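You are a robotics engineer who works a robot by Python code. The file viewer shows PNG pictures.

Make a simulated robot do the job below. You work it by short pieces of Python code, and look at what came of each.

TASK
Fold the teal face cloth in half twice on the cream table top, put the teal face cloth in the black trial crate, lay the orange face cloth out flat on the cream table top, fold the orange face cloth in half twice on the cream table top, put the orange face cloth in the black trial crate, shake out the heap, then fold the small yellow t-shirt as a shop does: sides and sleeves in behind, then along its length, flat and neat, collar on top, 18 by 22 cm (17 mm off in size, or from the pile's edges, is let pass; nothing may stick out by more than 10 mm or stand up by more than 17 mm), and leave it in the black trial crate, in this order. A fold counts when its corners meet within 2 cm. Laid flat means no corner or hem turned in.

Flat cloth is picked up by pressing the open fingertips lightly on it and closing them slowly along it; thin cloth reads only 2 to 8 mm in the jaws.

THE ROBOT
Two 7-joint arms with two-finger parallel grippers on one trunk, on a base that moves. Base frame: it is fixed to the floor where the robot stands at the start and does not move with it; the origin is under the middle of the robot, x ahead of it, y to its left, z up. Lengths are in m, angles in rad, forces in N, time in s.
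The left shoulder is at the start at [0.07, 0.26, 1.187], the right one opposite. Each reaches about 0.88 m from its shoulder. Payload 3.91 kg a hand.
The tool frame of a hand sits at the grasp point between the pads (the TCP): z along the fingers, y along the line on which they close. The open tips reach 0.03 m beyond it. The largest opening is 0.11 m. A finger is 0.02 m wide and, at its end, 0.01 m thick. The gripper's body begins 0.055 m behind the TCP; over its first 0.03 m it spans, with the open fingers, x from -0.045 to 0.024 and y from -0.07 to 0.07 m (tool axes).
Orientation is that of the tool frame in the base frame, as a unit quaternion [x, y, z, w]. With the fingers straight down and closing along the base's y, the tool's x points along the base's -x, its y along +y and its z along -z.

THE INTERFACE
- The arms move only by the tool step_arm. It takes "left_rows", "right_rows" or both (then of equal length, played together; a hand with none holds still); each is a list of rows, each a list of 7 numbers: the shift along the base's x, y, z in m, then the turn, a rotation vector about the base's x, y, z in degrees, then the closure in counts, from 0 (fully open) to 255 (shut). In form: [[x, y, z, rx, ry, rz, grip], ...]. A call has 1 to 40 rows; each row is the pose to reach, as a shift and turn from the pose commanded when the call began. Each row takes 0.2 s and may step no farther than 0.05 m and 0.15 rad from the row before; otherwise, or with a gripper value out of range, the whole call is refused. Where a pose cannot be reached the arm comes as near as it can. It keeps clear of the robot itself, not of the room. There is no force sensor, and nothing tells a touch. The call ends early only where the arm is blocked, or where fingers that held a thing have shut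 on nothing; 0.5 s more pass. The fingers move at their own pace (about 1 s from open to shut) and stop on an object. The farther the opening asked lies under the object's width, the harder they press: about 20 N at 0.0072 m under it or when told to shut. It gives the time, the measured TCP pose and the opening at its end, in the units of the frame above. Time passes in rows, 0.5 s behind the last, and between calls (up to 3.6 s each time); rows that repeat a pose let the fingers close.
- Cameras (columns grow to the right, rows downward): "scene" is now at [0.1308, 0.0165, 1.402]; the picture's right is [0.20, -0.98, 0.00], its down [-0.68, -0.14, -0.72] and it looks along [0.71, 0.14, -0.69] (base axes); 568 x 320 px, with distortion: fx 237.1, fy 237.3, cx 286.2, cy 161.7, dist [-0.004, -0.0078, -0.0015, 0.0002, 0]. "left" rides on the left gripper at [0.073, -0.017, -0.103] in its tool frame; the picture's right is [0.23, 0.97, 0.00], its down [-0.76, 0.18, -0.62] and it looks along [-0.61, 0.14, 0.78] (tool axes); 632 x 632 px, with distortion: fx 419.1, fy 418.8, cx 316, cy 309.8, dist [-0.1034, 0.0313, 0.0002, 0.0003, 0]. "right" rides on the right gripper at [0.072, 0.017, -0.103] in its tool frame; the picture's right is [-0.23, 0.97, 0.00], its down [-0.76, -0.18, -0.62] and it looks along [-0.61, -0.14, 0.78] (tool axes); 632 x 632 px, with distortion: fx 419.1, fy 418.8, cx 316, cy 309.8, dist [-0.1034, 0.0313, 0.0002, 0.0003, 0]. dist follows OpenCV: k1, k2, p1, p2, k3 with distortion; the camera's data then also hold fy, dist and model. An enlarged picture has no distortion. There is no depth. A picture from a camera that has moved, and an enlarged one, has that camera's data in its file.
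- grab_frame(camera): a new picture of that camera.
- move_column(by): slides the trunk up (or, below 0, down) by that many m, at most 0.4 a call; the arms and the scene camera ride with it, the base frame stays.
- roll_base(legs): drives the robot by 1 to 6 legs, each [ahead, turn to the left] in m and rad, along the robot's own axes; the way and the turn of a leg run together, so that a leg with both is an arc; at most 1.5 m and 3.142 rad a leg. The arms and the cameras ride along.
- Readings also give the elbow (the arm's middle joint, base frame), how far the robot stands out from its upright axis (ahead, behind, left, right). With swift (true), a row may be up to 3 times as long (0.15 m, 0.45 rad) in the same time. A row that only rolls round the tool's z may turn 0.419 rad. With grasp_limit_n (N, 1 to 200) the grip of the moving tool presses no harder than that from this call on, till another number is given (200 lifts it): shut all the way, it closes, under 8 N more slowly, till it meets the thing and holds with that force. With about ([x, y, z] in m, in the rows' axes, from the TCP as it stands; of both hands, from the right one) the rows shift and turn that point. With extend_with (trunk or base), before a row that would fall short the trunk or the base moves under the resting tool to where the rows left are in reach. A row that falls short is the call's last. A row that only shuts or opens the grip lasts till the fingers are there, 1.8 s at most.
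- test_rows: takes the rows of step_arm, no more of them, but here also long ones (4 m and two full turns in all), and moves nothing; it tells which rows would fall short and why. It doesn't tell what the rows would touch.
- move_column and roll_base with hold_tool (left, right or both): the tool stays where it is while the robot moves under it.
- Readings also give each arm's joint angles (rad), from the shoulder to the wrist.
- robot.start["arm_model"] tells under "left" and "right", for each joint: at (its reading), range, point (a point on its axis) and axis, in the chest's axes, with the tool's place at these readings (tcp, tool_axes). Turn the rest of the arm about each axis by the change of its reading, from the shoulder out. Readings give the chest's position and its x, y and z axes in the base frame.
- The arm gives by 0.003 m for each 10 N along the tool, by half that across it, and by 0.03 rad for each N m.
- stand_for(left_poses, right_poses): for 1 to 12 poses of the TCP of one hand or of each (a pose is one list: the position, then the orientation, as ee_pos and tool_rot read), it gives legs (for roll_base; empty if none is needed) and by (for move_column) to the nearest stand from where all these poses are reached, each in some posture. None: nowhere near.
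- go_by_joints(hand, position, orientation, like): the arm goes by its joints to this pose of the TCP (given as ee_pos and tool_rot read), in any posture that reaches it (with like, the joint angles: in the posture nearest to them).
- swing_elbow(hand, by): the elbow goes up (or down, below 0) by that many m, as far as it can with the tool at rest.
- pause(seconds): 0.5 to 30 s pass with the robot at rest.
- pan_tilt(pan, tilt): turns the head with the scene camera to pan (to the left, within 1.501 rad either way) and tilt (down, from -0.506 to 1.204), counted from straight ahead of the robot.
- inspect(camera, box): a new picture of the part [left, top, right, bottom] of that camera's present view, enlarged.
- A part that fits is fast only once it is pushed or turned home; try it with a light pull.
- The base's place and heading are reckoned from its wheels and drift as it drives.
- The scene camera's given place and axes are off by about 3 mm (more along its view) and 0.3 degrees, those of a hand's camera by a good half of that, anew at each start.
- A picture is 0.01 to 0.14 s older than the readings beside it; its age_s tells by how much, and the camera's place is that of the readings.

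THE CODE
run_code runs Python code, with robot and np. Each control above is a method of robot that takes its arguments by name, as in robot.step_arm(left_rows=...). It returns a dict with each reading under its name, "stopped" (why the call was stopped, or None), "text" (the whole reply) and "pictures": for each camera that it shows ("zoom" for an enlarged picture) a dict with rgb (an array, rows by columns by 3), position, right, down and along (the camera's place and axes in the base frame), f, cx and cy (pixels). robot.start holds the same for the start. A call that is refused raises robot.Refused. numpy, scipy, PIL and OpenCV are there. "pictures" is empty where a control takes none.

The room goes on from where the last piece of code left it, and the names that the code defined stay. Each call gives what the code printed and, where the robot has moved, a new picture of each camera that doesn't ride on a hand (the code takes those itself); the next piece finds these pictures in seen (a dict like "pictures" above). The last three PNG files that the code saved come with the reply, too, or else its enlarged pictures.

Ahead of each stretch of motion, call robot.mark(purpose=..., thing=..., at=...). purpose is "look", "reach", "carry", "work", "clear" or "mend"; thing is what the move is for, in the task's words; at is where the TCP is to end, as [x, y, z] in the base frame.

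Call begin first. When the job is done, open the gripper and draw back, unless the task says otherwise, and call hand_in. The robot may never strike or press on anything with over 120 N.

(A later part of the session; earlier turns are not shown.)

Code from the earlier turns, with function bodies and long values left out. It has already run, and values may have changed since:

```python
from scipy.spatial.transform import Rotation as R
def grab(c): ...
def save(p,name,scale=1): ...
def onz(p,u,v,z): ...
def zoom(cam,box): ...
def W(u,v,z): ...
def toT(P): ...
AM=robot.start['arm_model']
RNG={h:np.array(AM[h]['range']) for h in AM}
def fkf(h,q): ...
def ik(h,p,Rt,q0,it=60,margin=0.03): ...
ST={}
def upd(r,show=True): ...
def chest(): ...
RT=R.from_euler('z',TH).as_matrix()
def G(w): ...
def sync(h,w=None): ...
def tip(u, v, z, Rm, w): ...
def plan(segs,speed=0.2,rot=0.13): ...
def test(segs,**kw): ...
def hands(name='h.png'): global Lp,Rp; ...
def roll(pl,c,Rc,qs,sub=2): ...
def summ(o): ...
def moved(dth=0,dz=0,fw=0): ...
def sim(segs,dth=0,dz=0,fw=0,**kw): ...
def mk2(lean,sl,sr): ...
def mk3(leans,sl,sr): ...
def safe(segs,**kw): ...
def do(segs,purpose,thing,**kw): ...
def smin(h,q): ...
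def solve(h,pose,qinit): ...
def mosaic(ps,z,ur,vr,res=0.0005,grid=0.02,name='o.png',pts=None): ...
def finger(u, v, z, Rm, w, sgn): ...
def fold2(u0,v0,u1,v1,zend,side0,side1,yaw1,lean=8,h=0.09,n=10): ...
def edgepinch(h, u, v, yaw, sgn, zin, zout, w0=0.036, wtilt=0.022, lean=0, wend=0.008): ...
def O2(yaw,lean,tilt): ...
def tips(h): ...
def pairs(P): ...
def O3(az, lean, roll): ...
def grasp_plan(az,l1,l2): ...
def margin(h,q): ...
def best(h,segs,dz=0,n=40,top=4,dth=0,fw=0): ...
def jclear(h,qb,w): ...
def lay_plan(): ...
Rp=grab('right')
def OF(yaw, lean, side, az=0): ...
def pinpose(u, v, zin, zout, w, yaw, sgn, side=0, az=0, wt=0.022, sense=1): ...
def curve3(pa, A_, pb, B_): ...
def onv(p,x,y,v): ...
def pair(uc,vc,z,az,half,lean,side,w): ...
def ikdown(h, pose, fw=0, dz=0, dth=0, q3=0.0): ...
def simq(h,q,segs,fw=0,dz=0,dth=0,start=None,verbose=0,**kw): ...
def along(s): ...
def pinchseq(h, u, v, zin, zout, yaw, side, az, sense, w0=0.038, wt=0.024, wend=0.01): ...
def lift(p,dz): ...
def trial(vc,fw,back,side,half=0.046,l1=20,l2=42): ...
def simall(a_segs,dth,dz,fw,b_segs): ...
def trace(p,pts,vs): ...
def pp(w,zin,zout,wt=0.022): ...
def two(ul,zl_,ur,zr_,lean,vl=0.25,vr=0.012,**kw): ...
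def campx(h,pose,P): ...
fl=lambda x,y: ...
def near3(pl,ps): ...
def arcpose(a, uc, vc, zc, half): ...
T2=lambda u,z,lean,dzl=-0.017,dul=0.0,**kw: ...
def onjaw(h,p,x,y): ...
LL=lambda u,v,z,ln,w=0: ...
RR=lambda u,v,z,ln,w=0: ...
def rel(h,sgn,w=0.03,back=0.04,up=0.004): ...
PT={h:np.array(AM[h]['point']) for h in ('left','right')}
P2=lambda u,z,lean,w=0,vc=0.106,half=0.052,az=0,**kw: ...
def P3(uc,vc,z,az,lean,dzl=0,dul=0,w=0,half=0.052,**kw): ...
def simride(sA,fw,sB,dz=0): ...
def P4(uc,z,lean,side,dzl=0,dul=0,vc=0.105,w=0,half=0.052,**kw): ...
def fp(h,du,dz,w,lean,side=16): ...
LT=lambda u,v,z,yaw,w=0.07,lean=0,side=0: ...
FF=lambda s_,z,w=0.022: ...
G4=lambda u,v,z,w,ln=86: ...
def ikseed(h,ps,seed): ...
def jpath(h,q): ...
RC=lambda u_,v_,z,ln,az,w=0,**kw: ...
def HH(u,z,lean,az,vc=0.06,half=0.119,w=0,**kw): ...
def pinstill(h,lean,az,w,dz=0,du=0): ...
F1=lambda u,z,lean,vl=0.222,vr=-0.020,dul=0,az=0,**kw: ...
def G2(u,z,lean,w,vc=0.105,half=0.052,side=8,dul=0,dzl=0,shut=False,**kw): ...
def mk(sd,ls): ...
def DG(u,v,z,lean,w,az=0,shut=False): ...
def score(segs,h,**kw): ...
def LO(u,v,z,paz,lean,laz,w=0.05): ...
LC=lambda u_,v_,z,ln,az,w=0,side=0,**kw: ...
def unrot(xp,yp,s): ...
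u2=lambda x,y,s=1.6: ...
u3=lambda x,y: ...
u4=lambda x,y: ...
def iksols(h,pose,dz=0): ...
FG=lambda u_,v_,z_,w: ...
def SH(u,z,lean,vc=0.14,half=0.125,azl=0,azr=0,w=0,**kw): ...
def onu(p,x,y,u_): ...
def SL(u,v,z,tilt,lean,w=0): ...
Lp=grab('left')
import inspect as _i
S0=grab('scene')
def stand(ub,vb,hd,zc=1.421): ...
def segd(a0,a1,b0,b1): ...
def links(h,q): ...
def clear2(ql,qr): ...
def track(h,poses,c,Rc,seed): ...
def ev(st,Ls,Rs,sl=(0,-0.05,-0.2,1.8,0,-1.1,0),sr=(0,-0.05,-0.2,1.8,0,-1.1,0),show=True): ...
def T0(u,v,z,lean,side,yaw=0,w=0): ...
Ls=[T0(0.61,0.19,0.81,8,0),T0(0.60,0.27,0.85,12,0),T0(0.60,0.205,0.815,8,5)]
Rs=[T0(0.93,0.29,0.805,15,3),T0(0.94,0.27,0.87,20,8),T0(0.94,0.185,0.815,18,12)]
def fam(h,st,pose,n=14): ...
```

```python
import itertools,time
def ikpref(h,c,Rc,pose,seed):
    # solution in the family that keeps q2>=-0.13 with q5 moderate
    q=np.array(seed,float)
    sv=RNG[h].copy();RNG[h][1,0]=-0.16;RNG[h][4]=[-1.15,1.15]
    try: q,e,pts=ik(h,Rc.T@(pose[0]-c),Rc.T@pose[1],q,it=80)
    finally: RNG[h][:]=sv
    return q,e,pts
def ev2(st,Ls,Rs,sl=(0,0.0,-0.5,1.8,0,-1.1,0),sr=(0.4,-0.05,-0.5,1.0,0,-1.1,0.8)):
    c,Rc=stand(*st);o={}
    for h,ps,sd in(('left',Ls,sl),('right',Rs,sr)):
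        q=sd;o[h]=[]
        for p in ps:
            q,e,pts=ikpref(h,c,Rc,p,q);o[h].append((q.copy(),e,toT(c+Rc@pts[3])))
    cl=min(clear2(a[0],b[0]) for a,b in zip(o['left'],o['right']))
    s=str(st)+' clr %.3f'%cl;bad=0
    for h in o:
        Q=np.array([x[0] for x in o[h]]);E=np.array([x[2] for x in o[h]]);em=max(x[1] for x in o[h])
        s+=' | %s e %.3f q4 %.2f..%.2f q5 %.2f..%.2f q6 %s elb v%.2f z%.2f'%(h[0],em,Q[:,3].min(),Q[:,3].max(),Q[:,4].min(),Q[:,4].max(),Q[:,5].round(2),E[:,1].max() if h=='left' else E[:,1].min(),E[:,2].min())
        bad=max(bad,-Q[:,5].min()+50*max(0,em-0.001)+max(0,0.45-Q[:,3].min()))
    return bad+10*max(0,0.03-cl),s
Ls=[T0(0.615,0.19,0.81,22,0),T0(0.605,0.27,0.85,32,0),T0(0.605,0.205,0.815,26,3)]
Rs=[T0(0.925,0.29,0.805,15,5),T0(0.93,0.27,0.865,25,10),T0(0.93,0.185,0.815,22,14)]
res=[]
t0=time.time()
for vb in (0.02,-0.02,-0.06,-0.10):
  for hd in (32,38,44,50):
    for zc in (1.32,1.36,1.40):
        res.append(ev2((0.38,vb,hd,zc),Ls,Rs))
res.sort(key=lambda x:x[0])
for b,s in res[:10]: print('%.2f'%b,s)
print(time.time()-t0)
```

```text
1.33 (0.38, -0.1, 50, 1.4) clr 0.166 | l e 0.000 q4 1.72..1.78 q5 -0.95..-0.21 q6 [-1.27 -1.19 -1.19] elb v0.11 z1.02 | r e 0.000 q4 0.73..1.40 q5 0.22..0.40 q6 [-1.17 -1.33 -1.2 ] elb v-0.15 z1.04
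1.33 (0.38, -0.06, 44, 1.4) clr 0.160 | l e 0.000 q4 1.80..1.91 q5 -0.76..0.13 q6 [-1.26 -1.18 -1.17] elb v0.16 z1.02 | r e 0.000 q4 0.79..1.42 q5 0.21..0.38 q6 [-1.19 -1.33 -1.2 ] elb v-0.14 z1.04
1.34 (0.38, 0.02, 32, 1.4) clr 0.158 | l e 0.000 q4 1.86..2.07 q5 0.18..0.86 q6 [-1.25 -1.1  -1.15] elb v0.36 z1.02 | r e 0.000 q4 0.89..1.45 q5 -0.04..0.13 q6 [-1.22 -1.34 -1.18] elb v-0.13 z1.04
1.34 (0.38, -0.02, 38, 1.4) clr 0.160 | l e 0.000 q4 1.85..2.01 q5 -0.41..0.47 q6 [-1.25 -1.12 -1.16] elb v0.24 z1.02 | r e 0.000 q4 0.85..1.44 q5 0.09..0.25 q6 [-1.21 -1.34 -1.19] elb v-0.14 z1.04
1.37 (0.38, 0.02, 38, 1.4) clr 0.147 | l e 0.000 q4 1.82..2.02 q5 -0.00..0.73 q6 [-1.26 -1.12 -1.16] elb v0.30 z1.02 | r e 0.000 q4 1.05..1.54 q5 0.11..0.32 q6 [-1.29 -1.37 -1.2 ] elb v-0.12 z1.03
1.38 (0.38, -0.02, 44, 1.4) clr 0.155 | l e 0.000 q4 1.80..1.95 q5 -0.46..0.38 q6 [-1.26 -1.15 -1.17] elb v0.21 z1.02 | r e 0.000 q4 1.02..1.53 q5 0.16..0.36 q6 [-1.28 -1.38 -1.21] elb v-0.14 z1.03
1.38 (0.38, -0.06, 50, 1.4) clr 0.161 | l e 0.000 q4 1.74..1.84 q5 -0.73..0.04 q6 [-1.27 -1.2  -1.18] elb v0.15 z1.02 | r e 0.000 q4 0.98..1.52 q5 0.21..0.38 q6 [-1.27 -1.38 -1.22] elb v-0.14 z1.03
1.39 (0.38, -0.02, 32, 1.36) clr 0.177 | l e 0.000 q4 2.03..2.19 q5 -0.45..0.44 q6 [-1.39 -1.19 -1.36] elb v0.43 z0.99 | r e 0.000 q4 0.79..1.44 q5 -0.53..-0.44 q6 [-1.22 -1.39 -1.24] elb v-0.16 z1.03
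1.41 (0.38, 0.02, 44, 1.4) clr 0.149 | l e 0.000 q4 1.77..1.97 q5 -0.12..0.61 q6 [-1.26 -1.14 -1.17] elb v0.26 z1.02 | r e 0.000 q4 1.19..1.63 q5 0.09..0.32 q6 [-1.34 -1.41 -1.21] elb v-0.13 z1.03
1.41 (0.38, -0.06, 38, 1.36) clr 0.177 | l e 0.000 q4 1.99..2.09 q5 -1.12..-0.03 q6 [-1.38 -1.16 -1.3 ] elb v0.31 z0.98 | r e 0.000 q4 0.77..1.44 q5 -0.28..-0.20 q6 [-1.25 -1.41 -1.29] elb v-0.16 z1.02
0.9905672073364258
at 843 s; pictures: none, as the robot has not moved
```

```python
Za=zoom('scene',[340,225,470,290]); save(Za,'z.png',2)
Zb=zoom('scene',[160,225,320,290]); save(Zb,'z2.png',2)
print(Za['rgb'].shape,Zb['rgb'].shape)
```

```text
(319, 568, 3) (319, 568, 3)
at 843 s; pictures: z.png, z2.png
```

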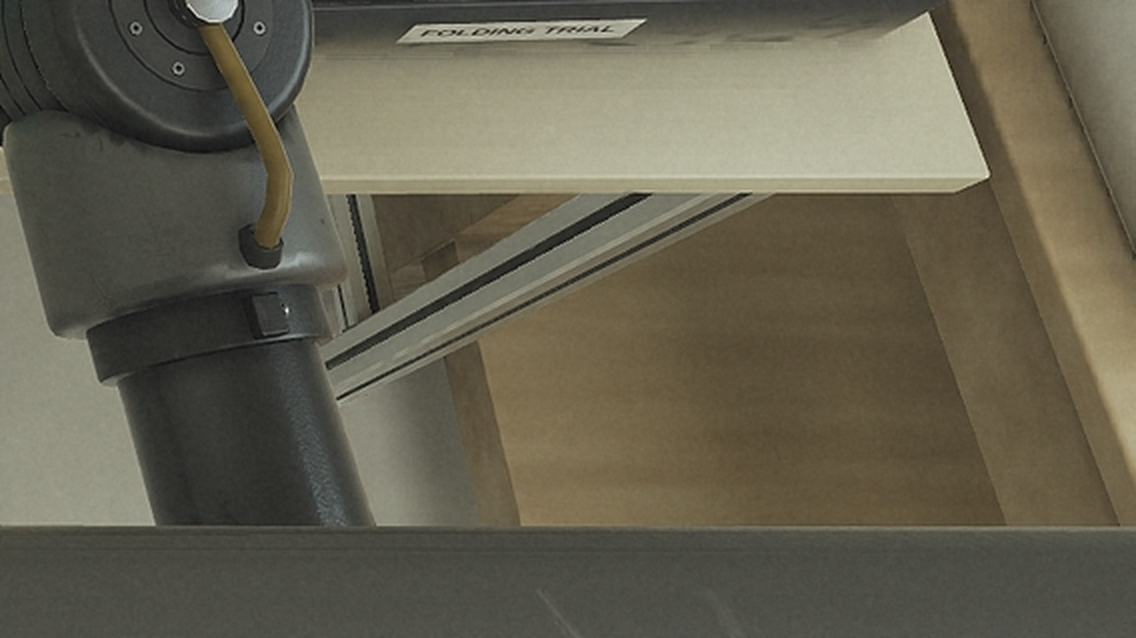

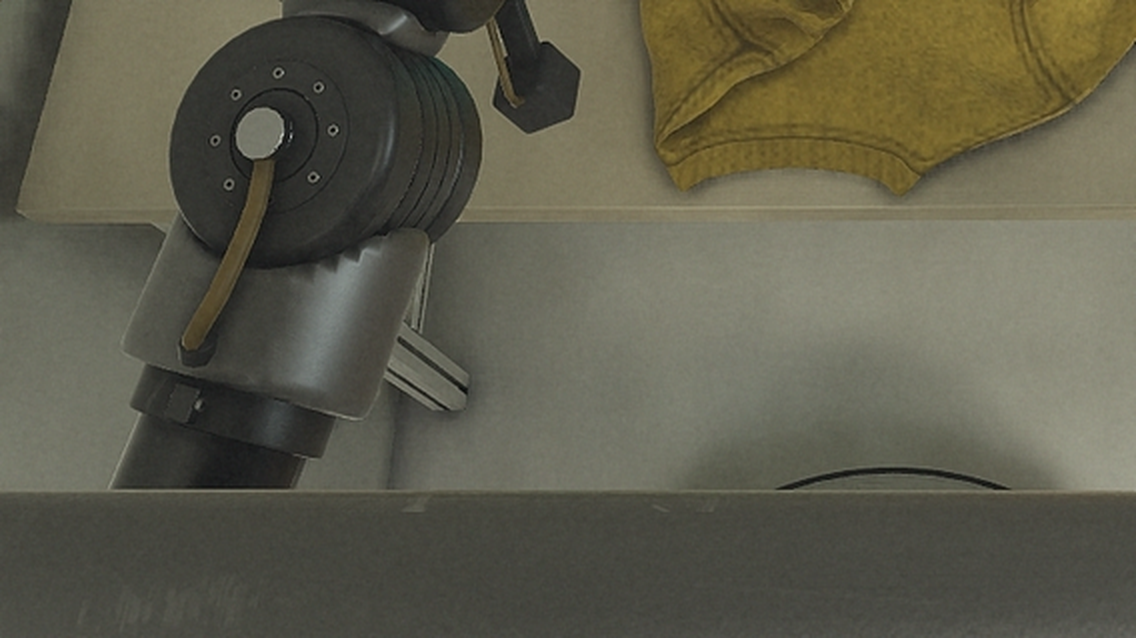

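```python
f=lambda p,x,y,z: toT(onz(p,x/2,y/2,z)).round(3)
print('left foot',f(Zb,468,378,0),f(Zb,460,410,0),'wall',f(Zb,395,450,0))
for z in (0.1,0.2,0.3): print('base',z,f(Zb,890,468,z),f(Zb,780,489,z),f(Zb,1008,489,z))
print('bench bottom',f(Za,480,520,0),f(Za,425,262,0))
for z in (0.0,0.2,0.4,0.6): print('leg',z,f(Za,326,345,z),f(Za,340,402,z),f(Za,560,195,z),f(Za,775,195,z))
```

```text
left foot [0.601 0.488 0.   ] [0.575 0.491 0.   ] wall [0.544 0.544 0.   ]
base 0.1 [0.513 0.11  0.1  ] [0.498 0.2   0.1  ] [0.496 0.014 0.1  ]
base 0.2 [0.501 0.11  0.2  ] [0.488 0.194 0.2  ] [0.486 0.021 0.2  ]
base 0.3 [0.49 0.11 0.3 ] [0.478 0.188 0.3  ] [0.476 0.027 0.3  ]
bench bottom [ 0.5   -0.566  0.   ] [ 0.676 -0.571  0.   ]
leg 0.0 [ 0.618 -0.483  0.   ] [ 0.579 -0.484  0.   ] [ 0.724 -0.687  0.   ] [ 0.721 -0.853  0.   ]
leg 0.2 [ 0.584 -0.41   0.2  ] [ 0.55  -0.411  0.2  ] [ 0.677 -0.589  0.2  ] [ 0.675 -0.734  0.2  ]
leg 0.4 [ 0.55  -0.337  0.4  ] [ 0.521 -0.338  0.4  ] [ 0.63  -0.491  0.4  ] [ 0.628 -0.615  0.4  ]
leg 0.6 [ 0.516 -0.264  0.6  ] [ 0.492 -0.265  0.6  ] [ 0.583 -0.392  0.6  ] [ 0.581 -0.497  0.6  ]
at 843 s; pictures: none, as the robot has not moved
```

```python
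LsL=[T0(0.615,0.19,0.81,15,0),T0(0.605,0.27,0.85,28,0),T0(0.605,0.205,0.815,22,3)]
RsL=[T0(0.935,0.29,0.805,15,5),T0(0.945,0.27,0.865,25,10),T0(0.945,0.185,0.815,22,14)]
LsR=[T0(0.612,0.025,0.804,15,3),T0(0.605,0.06,0.85,30,0),T0(0.605,0.105,0.815,24,0)]
RsR=[T0(0.94,0.012,0.804,12,8),T0(0.945,0.06,0.865,25,10),T0(0.945,0.125,0.815,20,5)]
LsB=[T0(0.92,0.29,0.805,15,5),T0(0.93,0.31,0.90,30,12),T0(0.95,0.31,0.81,20,10)]
RsB=[T0(0.94,0.012,0.804,12,8),T0(0.93,0.0,0.90,30,5),T0(0.95,0.0,0.81,20,5)]
for ub,vb in[(0.38,-0.10),(0.38,-0.13),(0.36,-0.12)]:
  for nm,A_,B_,hds in(('B',LsB,RsB,(20,26,32)),('R',LsR,RsR,(20,26,32,38)),('L',LsL,RsL,(44,50,56))):
    res=[ev2((ub,vb,hd,zc),A_,B_,**({'sl':(0.4,-0.05,-0.5,1.0,0,-1.1,0)} if nm=='B' else {})) for hd in hds for zc in (1.36,1.39,1.42)]
    res.sort(key=lambda x:x[0])
    for b,s in res[:2]: print(nm,'%.2f'%b,s)
```

```text
B 1.42 (0.38, -0.1, 20, 1.42) clr 0.116 | l e 0.000 q4 0.71..1.33 q5 -0.11..0.01 q6 [-1.09 -1.16 -0.94] elb v0.25 z1.08 | r e 0.000 q4 1.11..1.57 q5 -0.07..0.29 q6 [-1.22 -1.42 -1.19] elb v-0.31 z1.07
B 1.46 (0.38, -0.1, 26, 1.42) clr 0.116 | l e 0.001 q4 0.26..1.20 q5 -0.17..0.01 q6 [-0.97 -1.11 -0.7 ] elb v0.24 z1.10 | r e 0.000 q4 1.24..1.67 q5 -0.08..0.30 q6 [-1.27 -1.46 -1.23] elb v-0.31 z1.06
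R 1.35 (0.38, -0.1, 38, 1.42) clr 0.152 | l e 0.000 q4 1.62..1.90 q5 0.19..0.80 q6 [-1.35 -1.14 -1.17] elb v0.20 z1.04 | r e 0.000 q4 1.17..1.60 q5 -0.11..0.18 q6 [-1.32 -1.32 -1.25] elb v-0.26 z1.05
R 1.36 (0.38, -0.1, 32, 1.42) clr 0.154 | l e 0.000 q4 1.66..1.93 q5 0.28..0.90 q6 [-1.36 -1.14 -1.17] elb v0.25 z1.04 | r e 0.000 q4 1.03..1.50 q5 -0.09..0.17 q6 [-1.3 -1.3 -1.2] elb v-0.25 z1.06
L 1.34 (0.38, -0.1, 56, 1.42) clr 0.150 | l e 0.000 q4 1.53..1.64 q5 -0.73..-0.21 q6 [-1.34 -1.23 -1.21] elb v0.11 z1.04 | r e 0.000 q4 0.80..1.40 q5 0.19..0.37 q6 [-1.16 -1.29 -1.15] elb v-0.14 z1.05
L 1.35 (0.38, -0.1, 50, 1.42) clr 0.152 | l e 0.000 q4 1.61..1.72 q5 -0.76..-0.16 q6 [-1.35 -1.24 -1.21] elb v0.12 z1.04 | r e 0.000 q4 0.52..1.30 q5 0.19..0.39 q6 [-1.03 -1.23 -1.12] elb v-0.14 z1.06
B 1.41 (0.38, -0.13, 20, 1.42) clr 0.116 | l e 0.000 q4 0.64..1.30 q5 -0.14..-0.06 q6 [-1.06 -1.14 -0.9 ] elb v0.23 z1.09 | r e 0.000 q4 1.00..1.49 q5 -0.03..0.32 q6 [-1.19 -1.41 -1.17] elb v-0.31 z1.08
B 1.50 (0.38, -0.13, 26, 1.42) clr 0.116 | l e 0.004 q4 0.20..1.16 q5 -0.11..-0.05 q6 [-0.92 -1.09 -0.67] elb v0.22 z1.10 | r e 0.000 q4 1.15..1.59 q5 -0.04..0.33 q6 [-1.24 -1.46 -1.21] elb v-0.31 z1.07
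R 1.35 (0.38, -0.13, 38, 1.42) clr 0.164 | l e 0.000 q4 1.67..1.93 q5 0.01..0.68 q6 [-1.35 -1.13 -1.16] elb v0.17 z1.04 | r e 0.000 q4 1.05..1.52 q5 -0.06..0.21 q6 [-1.31 -1.32 -1.22] elb v-0.26 z1.05
R 1.35 (0.38, -0.13, 32, 1.42) clr 0.165 | l e 0.000 q4 1.72..1.97 q5 0.07..0.77 q6 [-1.35 -1.12 -1.15] elb v0.21 z1.04 | r e 0.000 q4 0.88..1.42 q5 -0.05..0.20 q6 [-1.28 -1.29 -1.15] elb v-0.25 z1.06
L 1.34 (0.38, -0.13, 56, 1.42) clr 0.155 | l e 0.000 q4 1.50..1.59 q5 -0.82..-0.32 q6 [-1.34 -1.22 -1.21] elb v0.09 z1.04 | r e 0.000 q4 0.54..1.31 q5 0.19..0.39 q6 [-1.05 -1.24 -1.13] elb v-0.14 z1.06
L 1.44 (0.38, -0.13, 56, 1.39) clr 0.152 | l e 0.000 q4 1.60..1.67 q5 -1.12..-0.39 q6 [-1.44 -1.28 -1.28] elb v0.11 z1.01 | r e 0.000 q4 0.76..1.42 q5 0.21..0.37 q6 [-1.2  -1.35 -1.23] elb v-0.15 z1.03
B 1.39 (0.36, -0.12, 20, 1.42) clr 0.116 | l e 0.000 q4 0.41..1.22 q5 -0.11..-0.03 q6 [-0.99 -1.11 -0.79] elb v0.23 z1.09 | r e 0.000 q4 0.95..1.47 q5 -0.07..0.27 q6 [-1.17 -1.39 -1.14] elb v-0.30 z1.09
B 1.48 (0.36, -0.12, 20, 1.39) clr 0.116 | l e 0.000 q4 0.68..1.31 q5 -0.14..-0.06 q6 [-1.13 -1.21 -0.98] elb v0.23 z1.07 | r e 0.000 q4 1.08..1.55 q5 -0.08..0.20 q6 [-1.28 -1.48 -1.25] elb v-0.30 z1.06
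R 1.34 (0.36, -0.12, 38, 1.42) clr 0.154 | l e 0.000 q4 1.61..1.89 q5 0.08..0.67 q6 [-1.34 -1.14 -1.17] elb v0.16 z1.04 | r e 0.000 q4 1.03..1.50 q5 -0.11..0.16 q6 [-1.3 -1.3 -1.2] elb v-0.25 z1.06
R 1.35 (0.36, -0.12, 32, 1.42) clr 0.156 | l e 0.000 q4 1.66..1.93 q5 0.13..0.75 q6 [-1.35 -1.13 -1.16] elb v0.20 z1.04 | r e 0.000 q4 0.86..1.40 q5 -0.09..0.15 q6 [-1.27 -1.27 -1.12] elb v-0.24 z1.07
L 1.33 (0.36, -0.12, 56, 1.42) clr 0.150 | l e 0.000 q4 1.45..1.55 q5 -0.71..-0.26 q6 [-1.33 -1.21 -1.2 ] elb v0.11 z1.04 | r e 0.000 q4 0.54..1.30 q5 0.16..0.35 q6 [-1.04 -1.23 -1.11] elb v-0.13 z1.06
L 1.43 (0.36, -0.12, 56, 1.39) clr 0.146 | l e 0.000 q4 1.55..1.63 q5 -0.98..-0.31 q6 [-1.43 -1.28 -1.28] elb v0.12 z1.01 | r e 0.000 q4 0.76..1.41 q5 0.18..0.32 q6 [-1.2  -1.34 -1.22] elb v-0.14 z1.03
at 843 s; pictures: none, as the robot has not moved
```

```python
RsR2=[T0(0.612,0.025,0.804,15,-3),T0(0.605,0.06,0.85,30,0),T0(0.605,0.105,0.815,24,0)]
LsR2=[T0(0.94,0.012,0.804,12,-5),T0(0.945,0.06,0.865,25,-10),T0(0.945,0.125,0.815,20,-5)]
for ub,vb in[(0.33,0.106),(0.36,0.106),(0.385,0.106),(0.38,0.05)]:
  for nm,A_,B_,hds,kw in(('B',LsB,RsB,(0,4,8),{'sl':(0.4,-0.05,-0.5,1.0,0,-1.1,0)}),('R2',LsR2,RsR2,(-10,-16,-22,-28),{'sl':(0.4,-0.05,-0.5,1.0,0,-1.1,-0.5),'sr':(0,0,-0.5,1.8,0,-1.1,0)}),('L',LsL,RsL,(20,25,30,35),{})):
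    res=[ev2((ub,vb,hd,1.425),A_,B_,**kw) for hd in hds]
    for b,s in (res if nm!='B' else res[1:2]): print(nm,'%.2f'%b,s)
```

```text
B 1.31 (0.33, 0.106, 4, 1.425) clr 0.116 | l e 0.000 q4 0.86..1.38 q5 0.17..0.48 q6 [-1.17 -1.31 -1.07] elb v0.41 z1.09 | r e 0.000 q4 0.92..1.53 q5 -0.37..-0.21 q6 [-1.13 -1.23 -1.05] elb v-0.18 z1.07
R2 1.59 (0.33, 0.106, -10, 1.425) clr 0.168 | l e 0.013 q4 0.52..1.15 q5 -0.62..-0.55 q6 [-0.82 -0.97 -0.91] elb v0.36 z1.14 | r e 0.000 q4 1.58..1.79 q5 0.92..1.12 q6 [-1.39 -1.59 -1.42] elb v-0.20 z1.05
R2 1.35 (0.33, 0.106, -16, 1.425) clr 0.123 | l e 0.000 q4 0.75..1.33 q5 -0.17..-0.11 q6 [-1.1  -1.17 -1.15] elb v0.32 z1.08 | r e 0.001 q4 1.50..1.74 q5 1.08..1.12 q6 [-1.35 -0.86 -1.01] elb v-0.16 z1.05
R2 1.34 (0.33, 0.106, -22, 1.425) clr 0.084 | l e 0.000 q4 0.94..1.44 q5 0.13..0.20 q6 [-1.18 -1.2  -1.19] elb v0.28 z1.06 | r e 0.000 q4 1.45..1.69 q5 0.98..1.12 q6 [-1.34 -0.94 -1.07] elb v-0.14 z1.05
R2 1.32 (0.33, 0.106, -28, 1.425) clr 0.050 | l e 0.000 q4 1.07..1.53 q5 0.30..0.39 q6 [-1.2  -1.2  -1.19] elb v0.25 z1.06 | r e 0.000 q4 1.42..1.65 q5 0.89..1.12 q6 [-1.32 -1.06 -1.12] elb v-0.12 z1.05
L 1.43 (0.33, 0.106, 20, 1.425) clr 0.147 | l e 0.000 q4 1.62..1.92 q5 0.86..1.11 q6 [-1.34 -1.18 -1.23] elb v0.46 z1.05 | r e 0.009 q4 0.50..1.10 q5 -0.51..-0.46 q6 [-0.84 -1.02 -0.82] elb v-0.11 z1.13
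L 1.33 (0.33, 0.106, 25, 1.425) clr 0.100 | l e 0.000 q4 1.58..1.89 q5 0.78..1.01 q6 [-1.33 -1.18 -1.22] elb v0.43 z1.05 | r e 0.000 q4 0.71..1.25 q5 -0.19..0.05 q6 [-1.06 -1.17 -1.03] elb v-0.07 z1.07
L 1.32 (0.33, 0.106, 30, 1.425) clr 0.091 | l e 0.000 q4 1.53..1.85 q5 0.67..0.92 q6 [-1.32 -1.18 -1.21] elb v0.41 z1.05 | r e 0.000 q4 0.89..1.34 q5 -0.16..0.11 q6 [-1.14 -1.21 -1.06] elb v-0.06 z1.06
L 1.31 (0.33, 0.106, 35, 1.425) clr 0.090 | l e 0.000 q4 1.49..1.81 q5 0.57..0.84 q6 [-1.31 -1.17 -1.2 ] elb v0.38 z1.05 | r e 0.000 q4 1.03..1.42 q5 -0.19..0.10 q6 [-1.19 -1.24 -1.08] elb v-0.06 z1.06
B 1.36 (0.36, 0.106, 4, 1.425) clr 0.116 | l e 0.000 q4 1.03..1.50 q5 0.19..0.52 q6 [-1.23 -1.36 -1.15] elb v0.43 z1.08 | r e 0.000 q4 1.08..1.64 q5 -0.37..-0.17 q6 [-1.19 -1.26 -1.11] elb v-0.19 z1.07
R2 1.66 (0.36, 0.106, -10, 1.425) clr 0.175 | l e 0.000 q4 0.60..1.28 q5 -0.63..-0.57 q6 [-0.91 -1.05 -0.99] elb v0.37 z1.12 | r e 0.000 q4 1.62..1.83 q5 0.98..1.12 q6 [-1.45 -1.66 -1.49] elb v-0.21 z1.05
R2 1.60 (0.36, 0.106, -16, 1.425) clr 0.120 | l e 0.000 q4 0.92..1.43 q5 -0.07..0.01 q6 [-1.18 -1.21 -1.19] elb v0.32 z1.07 | r e 0.000 q4 1.58..1.79 q5 0.93..1.12 q6 [-1.39 -1.6  -1.43] elb v-0.19 z1.05
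R2 1.35 (0.36, 0.106, -22, 1.425) clr 0.092 | l e 0.000 q4 1.07..1.53 q5 0.19..0.27 q6 [-1.22 -1.22 -1.21] elb v0.29 z1.05 | r e 0.000 q4 1.50..1.75 q5 1.10..1.12 q6 [-1.35 -0.87 -0.98] elb v-0.15 z1.05
R2 1.33 (0.36, 0.106, -28, 1.425) clr 0.062 | l e 0.000 q4 1.18..1.61 q5 0.34..0.44 q6 [-1.24 -1.22 -1.21] elb v0.26 z1.05 | r e 0.000 q4 1.47..1.71 q5 1.00..1.12 q6 [-1.33 -0.94 -1.02] elb v-0.14 z1.05
L 1.35 (0.36, 0.106, 20, 1.425) clr 0.146 | l e 0.000 q4 1.67..1.96 q5 0.98..1.12 q6 [-1.34 -1.17 -1.35] elb v0.48 z1.05 | r e 0.000 q4 0.64..1.23 q5 -0.45..-0.38 q6 [-0.98 -1.13 -0.93] elb v-0.12 z1.10
L 1.34 (0.36, 0.106, 25, 1.425) clr 0.100 | l e 0.000 q4 1.63..1.93 q5 0.89..1.12 q6 [-1.34 -1.17 -1.23] elb v0.46 z1.05 | r e 0.000 q4 0.87..1.35 q5 -0.11..0.16 q6 [-1.14 -1.21 -1.07] elb v-0.07 z1.06
L 1.33 (0.36, 0.106, 30, 1.425) clr 0.100 | l e 0.000 q4 1.60..1.90 q5 0.78..1.03 q6 [-1.33 -1.17 -1.21] elb v0.43 z1.05 | r e 0.000 q4 1.01..1.43 q5 -0.12..0.17 q6 [-1.19 -1.25 -1.09] elb v-0.07 z1.05
L 1.32 (0.36, 0.106, 35, 1.425) clr 0.102 | l e 0.000 q4 1.56..1.87 q5 0.66..0.94 q6 [-1.32 -1.17 -1.21] elb v0.40 z1.05 | r e 0.000 q4 1.13..1.50 q5 -0.14..0.17 q6 [-1.24 -1.27 -1.1 ] elb v-0.07 z1.05
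B 1.40 (0.385, 0.106, 4, 1.425) clr 0.116 | l e 0.000 q4 1.15..1.58 q5 0.22..0.57 q6 [-1.27 -1.4  -1.19] elb v0.45 z1.07 | r e 0.000 q4 1.20..1.71 q5 -0.37..-0.14 q6 [-1.23 -1.28 -1.14] elb v-0.20 z1.06
R2 2.19 (0.385, 0.106, -10, 1.425) clr 0.158 | l e 0.000 q4 0.84..1.39 q5 -0.38..-0.31 q6 [-1.12 -1.19 -1.15] elb v0.36 z1.08 | r e 0.011 q4 1.63..1.84 q5 1.06..1.12 q6 [-1.49 -1.68 -1.54] elb v-0.23 z1.06
R2 1.64 (0.385, 0.106, -16, 1.425) clr 0.121 | l e 0.000 q4 1.04..1.51 q5 0.02..0.10 q6 [-1.22 -1.24 -1.22] elb v0.33 z1.06 | r e 0.000 q4 1.63..1.84 q5 0.83..1.12 q6 [-1.44 -1.64 -1.49] elb v-0.21 z1.05
R2 1.59 (0.385, 0.106, -22, 1.425) clr 0.097 | l e 0.000 q4 1.16..1.59 q5 0.25..0.36 q6 [-1.25 -1.24 -1.22] elb v0.30 z1.05 | r e 0.000 q4 1.58..1.79 q5 0.92..1.12 q6 [-1.39 -1.59 -1.42] elb v-0.20 z1.05
R2 1.33 (0.385, 0.106, -28, 1.425) clr 0.072 | l e 0.000 q4 1.26..1.67 q5 0.39..0.51 q6 [-1.26 -1.23 -1.22] elb v0.27 z1.05 | r e 0.000 q4 1.52..1.75 q5 1.08..1.12 q6 [-1.33 -0.88 -0.93] elb v-0.15 z1.05
L 1.33 (0.385, 0.106, 20, 1.425) clr 0.137 | l e 0.000 q4 1.70..1.99 q5 1.10..1.12 q6 [-1.33 -1.09 -0.96] elb v0.46 z1.05 | r e 0.000 q4 0.81..1.32 q5 -0.30..-0.16 q6 [-1.11 -1.21 -1.03] elb v-0.11 z1.08
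L 1.36 (0.385, 0.106, 25, 1.425) clr 0.108 | l e 0.000 q4 1.68..1.96 q5 1.00..1.12 q6 [-1.34 -1.16 -1.36] elb v0.47 z1.05 | r e 0.000 q4 0.97..1.42 q5 -0.07..0.21 q6 [-1.18 -1.25 -1.09] elb v-0.08 z1.06
L 1.33 (0.385, 0.106, 30, 1.425) clr 0.111 | l e 0.000 q4 1.65..1.94 q5 0.90..1.12 q6 [-1.33 -1.16 -1.22] elb v0.45 z1.05 | r e 0.000 q4 1.10..1.50 q5 -0.08..0.22 q6 [-1.23 -1.28 -1.1 ] elb v-0.08 z1.05
L 1.33 (0.385, 0.106, 35, 1.425) clr 0.114 | l e 0.000 q4 1.62..1.92 q5 0.74..1.03 q6 [-1.33 -1.16 -1.2 ] elb v0.42 z1.05 | r e 0.000 q4 1.21..1.57 q5 -0.09..0.23 q6 [-1.27 -1.3  -1.11] elb v-0.09 z1.05
B 1.35 (0.38, 0.05, 4, 1.425) clr 0.116 | l e 0.000 q4 1.17..1.62 q5 0.11..0.41 q6 [-1.26 -1.35 -1.17] elb v0.41 z1.07 | r e 0.000 q4 1.09..1.62 q5 -0.27..-0.00 q6 [-1.2  -1.3  -1.13] elb v-0.24 z1.07
R2 1.71 (0.38, 0.05, -10, 1.425) clr 0.088 | l e 0.000 q4 1.04..1.50 q5 -0.07..0.01 q6 [-1.22 -1.22 -1.2 ] elb v0.29 z1.06 | r e 0.000 q4 1.49..1.72 q5 0.89..1.12 q6 [-1.51 -1.71 -1.52] elb v-0.23 z1.05
R2 1.65 (0.38, 0.05, -16, 1.425) clr 0.053 | l e 0.000 q4 1.17..1.59 q5 0.15..0.26 q6 [-1.26 -1.23 -1.21] elb v0.25 z1.05 | r e 0.000 q4 1.47..1.70 q5 0.81..1.12 q6 [-1.46 -1.65 -1.47] elb v-0.21 z1.05
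R2 1.65 (0.38, 0.05, -22, 1.425) clr 0.023 | l e 0.000 q4 1.27..1.67 q5 0.27..0.43 q6 [-1.27 -1.23 -1.21] elb v0.23 z1.05 | r e 0.000 q4 1.45..1.67 q5 0.74..1.12 q6 [-1.4  -1.59 -1.43] elb v-0.22 z1.05
R2 1.81 (0.38, 0.05, -28, 1.425) clr 0.010 | l e 0.000 q4 1.38..1.75 q5 0.28..0.49 q6 [-1.29 -1.23 -1.22] elb v0.21 z1.05 | r e 0.004 q4 1.45..1.61 q5 0.38..1.12 q6 [-1.33 -1.48 -1.41] elb v-0.22 z1.05
L 2.79 (0.38, 0.05, 20, 1.425) clr 0.165 | l e 0.000 q4 1.81..2.05 q5 0.72..1.09 q6 [-1.33 -1.11 -1.16] elb v0.45 z1.05 | r e 0.035 q4 0.69..1.14 q5 -0.46..-0.43 q6 [-0.95 -1.08 -0.92] elb v-0.13 z1.12
L 1.33 (0.38, 0.05, 25, 1.425) clr 0.174 | l e 0.000 q4 1.77..2.02 q5 0.56..1.00 q6 [-1.33 -1.13 -1.18] elb v0.42 z1.05 | r e 0.005 q4 0.59..1.24 q5 -0.53..-0.49 q6 [-0.92 -1.12 -0.92] elb v-0.14 z1.12
L 1.34 (0.38, 0.05, 30, 1.425) clr 0.132 | l e 0.000 q4 1.74..1.99 q5 0.41..0.90 q6 [-1.34 -1.14 -1.19] elb v0.39 z1.05 | r e 0.000 q4 0.82..1.36 q5 -0.06..0.14 q6 [-1.14 -1.24 -1.09] elb v-0.11 z1.06
L 1.33 (0.38, 0.05, 35, 1.425) clr 0.123 | l e 0.000 q4 1.70..1.96 q5 0.29..0.81 q6 [-1.33 -1.15 -1.19] elb v0.35 z1.05 | r e 0.000 q4 0.97..1.45 q5 0.02..0.28 q6 [-1.19 -1.27 -1.11] elb v-0.10 z1.05
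at 843 s; pictures: none, as the robot has not moved
```

```python
def ret(p,st):
    c,Rc=stand(*st);c0,R0_=chest();M=R0_@Rc.T
    return [c0+M@(p[0]-c),M@p[1],p[2]]
def tst(st,Ls,Rs):
    segs=[dict(L=ret(a,st),R=ret(b,st)) for a,b in zip(Ls,Rs)]
    summ(roll(plan(segs),*moved()));return test(segs)
up=lambda ps,d=0.05:[lift(ps[0],d)]+ps
r=tst((0.33,0.106,32,1.421),up(LsL),up(RsL))
r=tst((0.33,0.106,-19,1.421),up(LsR2),up(RsR2))
```

```text
   l q2min -0.05 elb v 0.322..0.416 q5 0.27..0.87 q6 -1.55..-1.20 q7 -0.00..0.12 emax 0.0003 end [ 0.08   0.031 -1.414  1.593  0.867 -1.253  0.006]
   r q2min -0.20 elb v -0.107..-0.075 q5 0.19..0.64 q6 -1.37..-1.08 q7 -0.16..0.24 emax 0.0001 end [ 0.176 -0.16   0.191  1.386  0.185 -1.08   0.122]
15 rows: every row is in reach
   l q2min -0.20 elb v 0.284..0.346 q5 0.20..0.36 q6 -1.35..-1.14 q7 0.12..0.31 emax 0.0002 end [ 0.249 -0.053 -0.128  1.283  0.247 -1.174  0.204]
   r q2min -0.04 elb v -0.201..-0.117 q5 0.43..1.32 q6 -1.63..-1.34 q7 -0.15..0.54 emax 0.0002 end [ 0.23  -0.014 -1.735  1.522  0.926 -1.34   0.497]
13 rows: every row is in reach
at 843 s; pictures: scene
```

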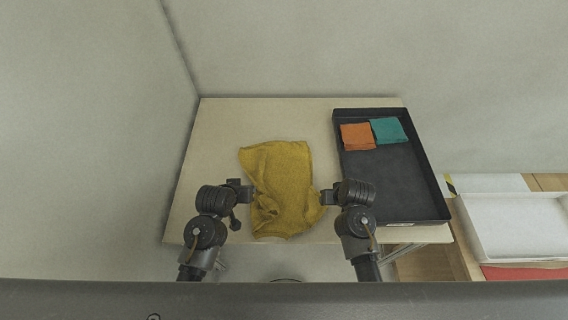

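```python
robot.mark(purpose='reach',thing='hem corners of the yellow t-shirt',at=W(0.92,0.33,0.86).tolist())
upd(robot.roll_base(legs=[[0.105,0.05]]));sync('left');sync('right')
print(toT(np.array(ST['chest position'])))
segs=[dict(L=T0(0.915,0.325,0.84,16,-8,0,0.045),R=T0(0.935,-0.03,0.84,16,8,0,0.045))]
do(segs,'reach','hem corners of the yellow t-shirt')
sync('left');sync('right')
hands();save(np.hstack([np.rot90(Lp['rgb'],2),np.rot90(Rp['rgb'],2)]),'h.png')
```

```text
l tcpT [0.7822, 0.2641, 0.9239] w 0.045 elbT [0.372 0.351 1.042] q [-0.126, -0.035, -0.258, 1.908, 0.066, -1.183, 0.119]
r tcpT [0.7778, -0.0257, 0.8872] w 0.0499 elbT [ 0.407 -0.1    1.044] q [-0.08, -0.112, -0.161, 1.805, 0.141, -1.382, -0.051]
t 845.6 base [0.2987, 0.1717, 0.24] chest [0.3025, 0.1748, 1.4209] out [0.49, 0.28, 0.32, 0.32]
[0.332 0.11  1.421]
   l q2min -0.12 elb v 0.330..0.346 q5 -0.21..-0.10 q6 -1.32..-1.25 q7 0.08..0.14 emax 0.0002 end [ 0.339 -0.092  0.088  1.252 -0.208 -1.314  0.082]
   r q2min -0.16 elb v -0.091..-0.083 q5 0.10..0.13 q6 -1.38..-1.28 q7 -0.07..-0.06 emax 0.0001 end [ 0.353 -0.157  0.012  1.22   0.1   -1.285 -0.061]
4 rows: every row is in reach
l tcpT [0.9053, 0.3288, 0.8695] w 0.045 elbT [0.544 0.344 1.075] q [0.337, -0.096, 0.093, 1.255, -0.195, -1.314, 0.065]
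r tcpT [0.9251, -0.0342, 0.869] w 0.044 elbT [ 0.563 -0.083  1.08 ] q [0.349, -0.155, 0.007, 1.223, 0.098, -1.281, -0.051]
t 847.2 base [0.2984, 0.1716, 0.24] chest [0.3006, 0.1742, 1.4209] out [0.62, 0.28, 0.32, 0.32]
l tip [0.9136, 0.3246, 0.841] err [-1.4 -0.4  1. ]
r tip [0.9334, -0.0301, 0.8405] err [-1.6 -0.1  0.5]
at 847 s; pictures: scene, h.png
```

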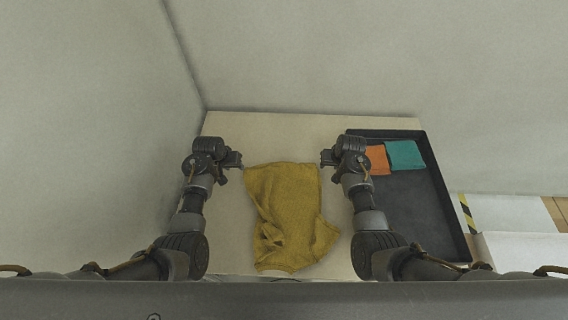

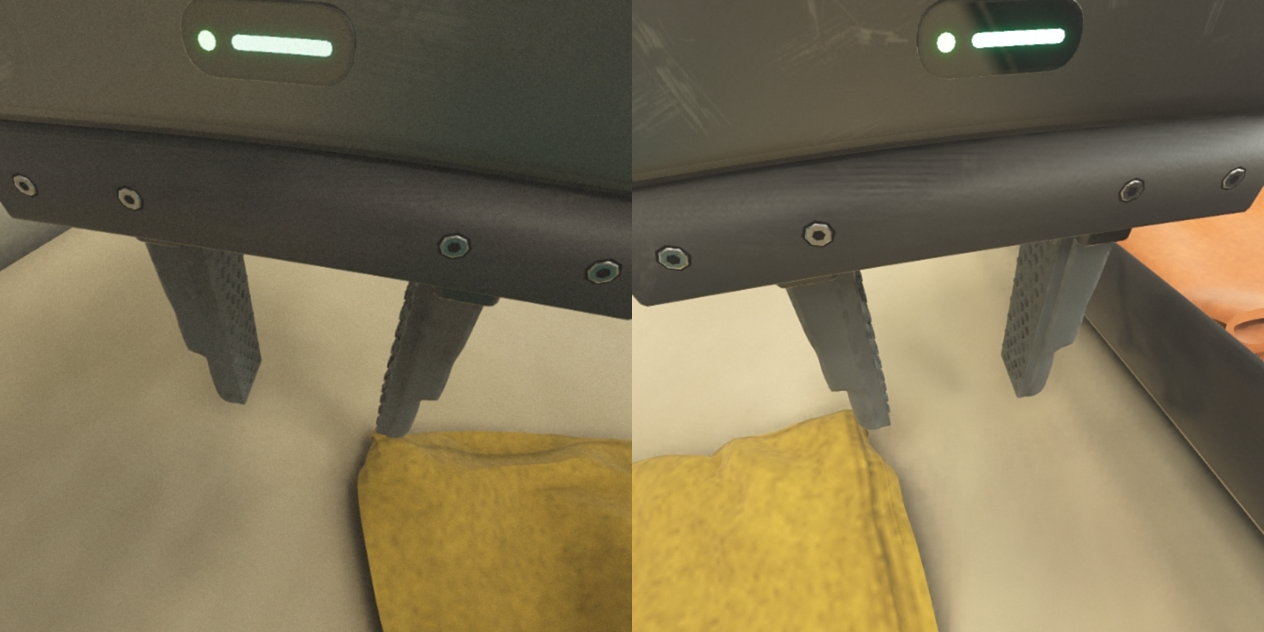

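```python
Zl=zoom('left',[0,0,300,300]);Zr=zoom('right',[332,0,632,300])
save(np.hstack([np.rot90(Zl['rgb'],2),np.rot90(Zr['rgb'],2)]),'z.png',1.2)
Z3=zoom('scene',[205,150,385,280]); mosaic([Z3],0.805,(0.52,1.04),(-0.12,0.44))
mosaic([Lp,Rp],0.805,(0.84,1.02),(-0.06,0.36),res=0.0004,name='o2.png')
```

```text
at 847 s; pictures: z.png, o.png, o2.png
```

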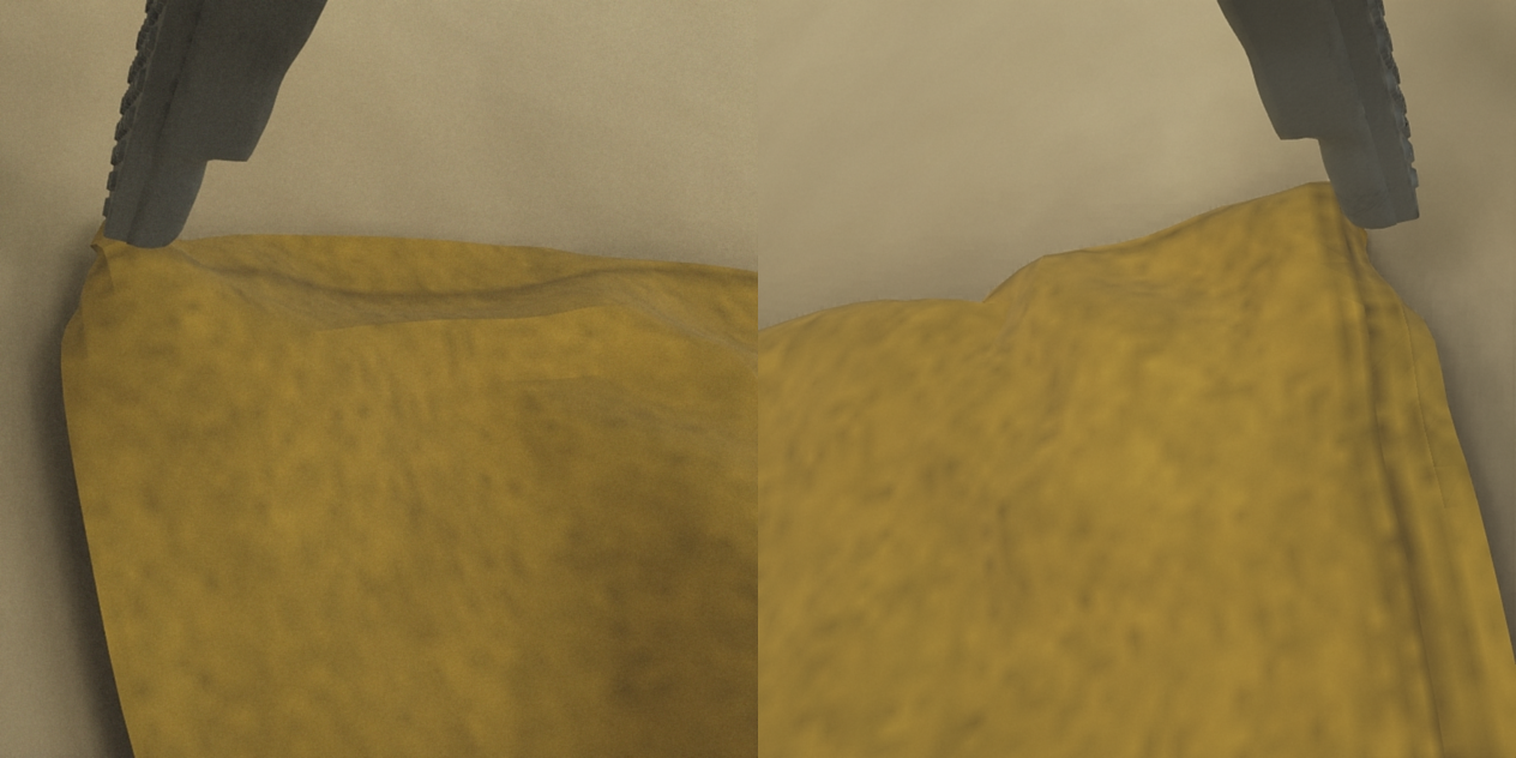

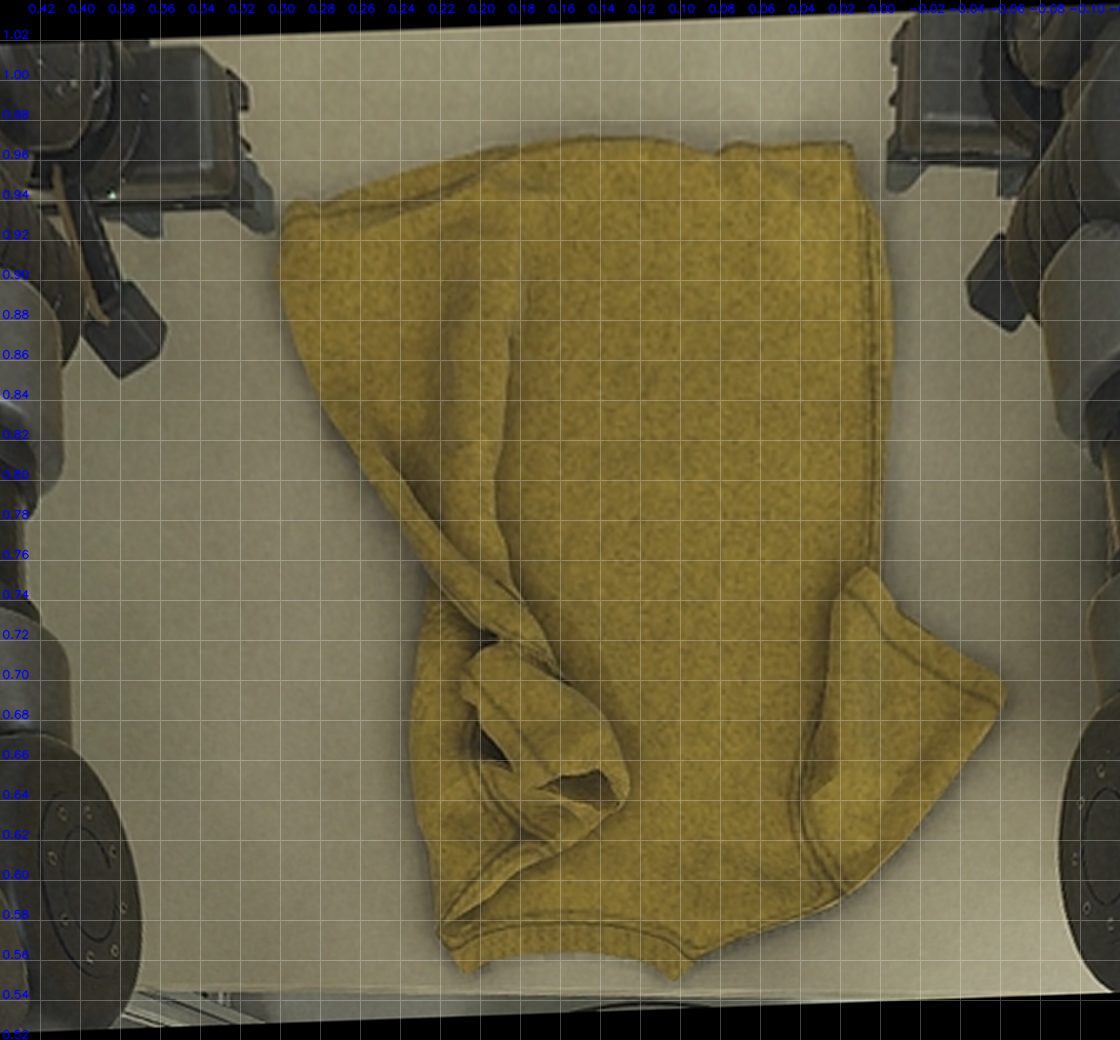

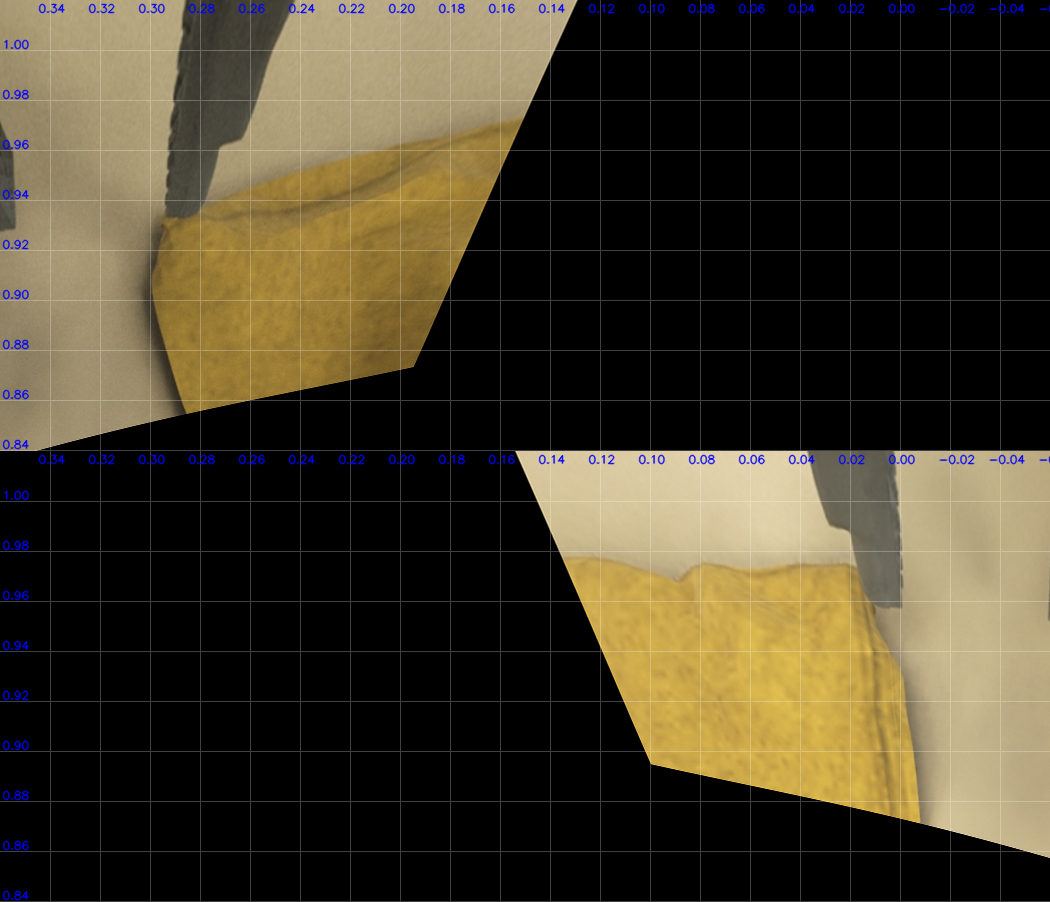

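```python
pl_=pinchseq('left',0.918,0.268,0.8075,0.8027,90,12,-90,1,w0=0.045)
pr_=pinchseq('right',0.951,0.037,0.8075,0.8027,-90,-12,90,1,w0=0.045)
segs=[dict(L=lift(pl_[0],0.025),R=lift(pr_[0],0.025),v=0.15),dict(L=pl_[0],R=pr_[0],v=0.06)]+[dict(L=a,R=b,n=1) for a,b in zip(pl_[1:],pr_[1:])]+[dict(L=pl_[-1],R=pr_[-1],n=2)]
do(segs,'reach','hem corners of the yellow t-shirt')
hands();save(np.hstack([np.rot90(Lp['rgb'],2),np.rot90(Rp['rgb'],2)]),'h.png')
```

```text
l q2min -0.14 elb v 0.328..0.343 q5 -0.16..-0.08 q6 -1.32..-1.22 q7 0.10..0.14 emax 0.0003 end [ 0.416 -0.142  0.064  1.014 -0.153 -1.219  0.115]
   r q2min -0.22 elb v -0.076..-0.058 q5 0.07..0.18 q6 -1.27..-1.12 q7 -0.01..0.04 emax 0.0002 end [ 0.511 -0.222  0.043  0.84   0.084 -1.121  0.025]
13 rows: every row is in reach
l tcpT [0.9117, 0.2789, 0.8356] w 0.0031 elbT [0.571 0.328 1.091] q [0.417, -0.143, 0.066, 1.012, -0.155, -1.22, 0.113]
r tcpT [0.9451, 0.0263, 0.836] w 0.0028 elbT [ 0.614 -0.058  1.115] q [0.515, -0.222, 0.047, 0.836, 0.079, -1.122, 0.026]
t 850.4 base [0.2985, 0.1716, 0.24] chest [0.2999, 0.1739, 1.4209] out [0.64, 0.28, 0.32, 0.33]
l tip [0.9178, 0.273, 0.8069] err [-0.2  0.1  0.4]
r tip [0.9513, 0.0323, 0.8073] err [0.3 0.2 0.8]
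at 850 s; pictures: scene, h.png
```

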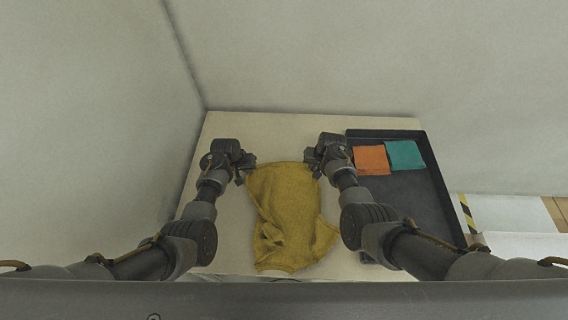

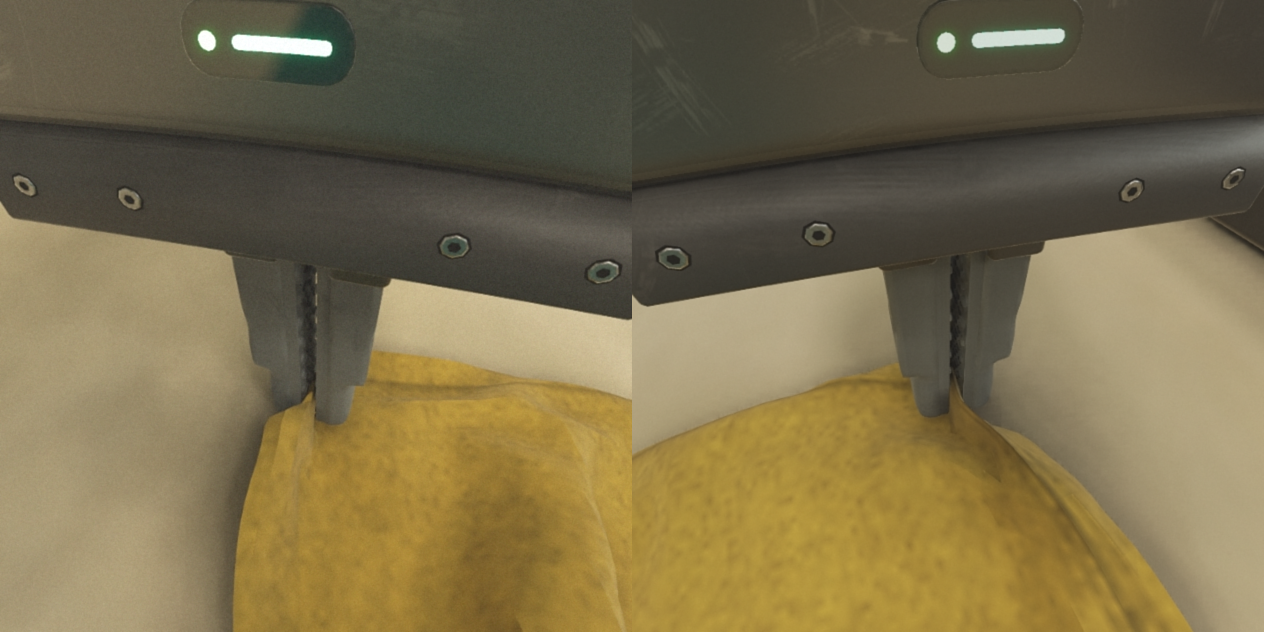

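```python
segs=[dict(L=T0(0.918,0.28,0.84,16,-8),R=T0(0.948,0.028,0.84,16,8),v=0.1),dict(L=T0(0.915,0.292,0.89,24,-10),R=T0(0.936,0.02,0.89,24,10),v=0.12)]
do(segs,'work','spread the hem of the yellow t-shirt')
hands();save(np.hstack([np.rot90(Lp['rgb'],2),np.rot90(Rp['rgb'],2)]),'h.png')
Z3=zoom('scene',[205,140,385,280]); save(Z3,'z.png',2)
```

```text
l q2min -0.15 elb v 0.323..0.333 q5 -0.21..-0.13 q6 -1.33..-1.26 q7 0.08..0.12 emax 0.0000 end [ 0.263 -0.15   0.069  1.474 -0.214 -1.325  0.081]
   r q2min -0.22 elb v -0.068..-0.059 q5 0.12..0.16 q6 -1.27..-1.17 q7 -0.02..0.02 emax 0.0000 end [ 0.292 -0.189 -0.116  1.405  0.149 -1.275 -0.018]
5 rows: every row is in reach
l tcpT [0.9021, 0.2979, 0.9173] w 0.0031 elbT [0.518 0.323 1.067] q [0.262, -0.15, 0.068, 1.48, -0.209, -1.332, 0.084]
r tcpT [0.9237, 0.0152, 0.9176] w 0.0028 elbT [ 0.545 -0.082  1.072] q [0.295, -0.147, -0.143, 1.41, 0.012, -1.285, 0.143]
t 851.9 base [0.2985, 0.1716, 0.24] chest [0.2997, 0.1742, 1.4207] out [0.61, 0.28, 0.32, 0.32]
l tip [0.914, 0.2928, 0.8903] err [-1.   0.8  0.3]
r tip [0.9357, 0.0204, 0.8906] err [-0.3  0.4  0.6]
at 853 s; pictures: scene, h.png, z.png
```

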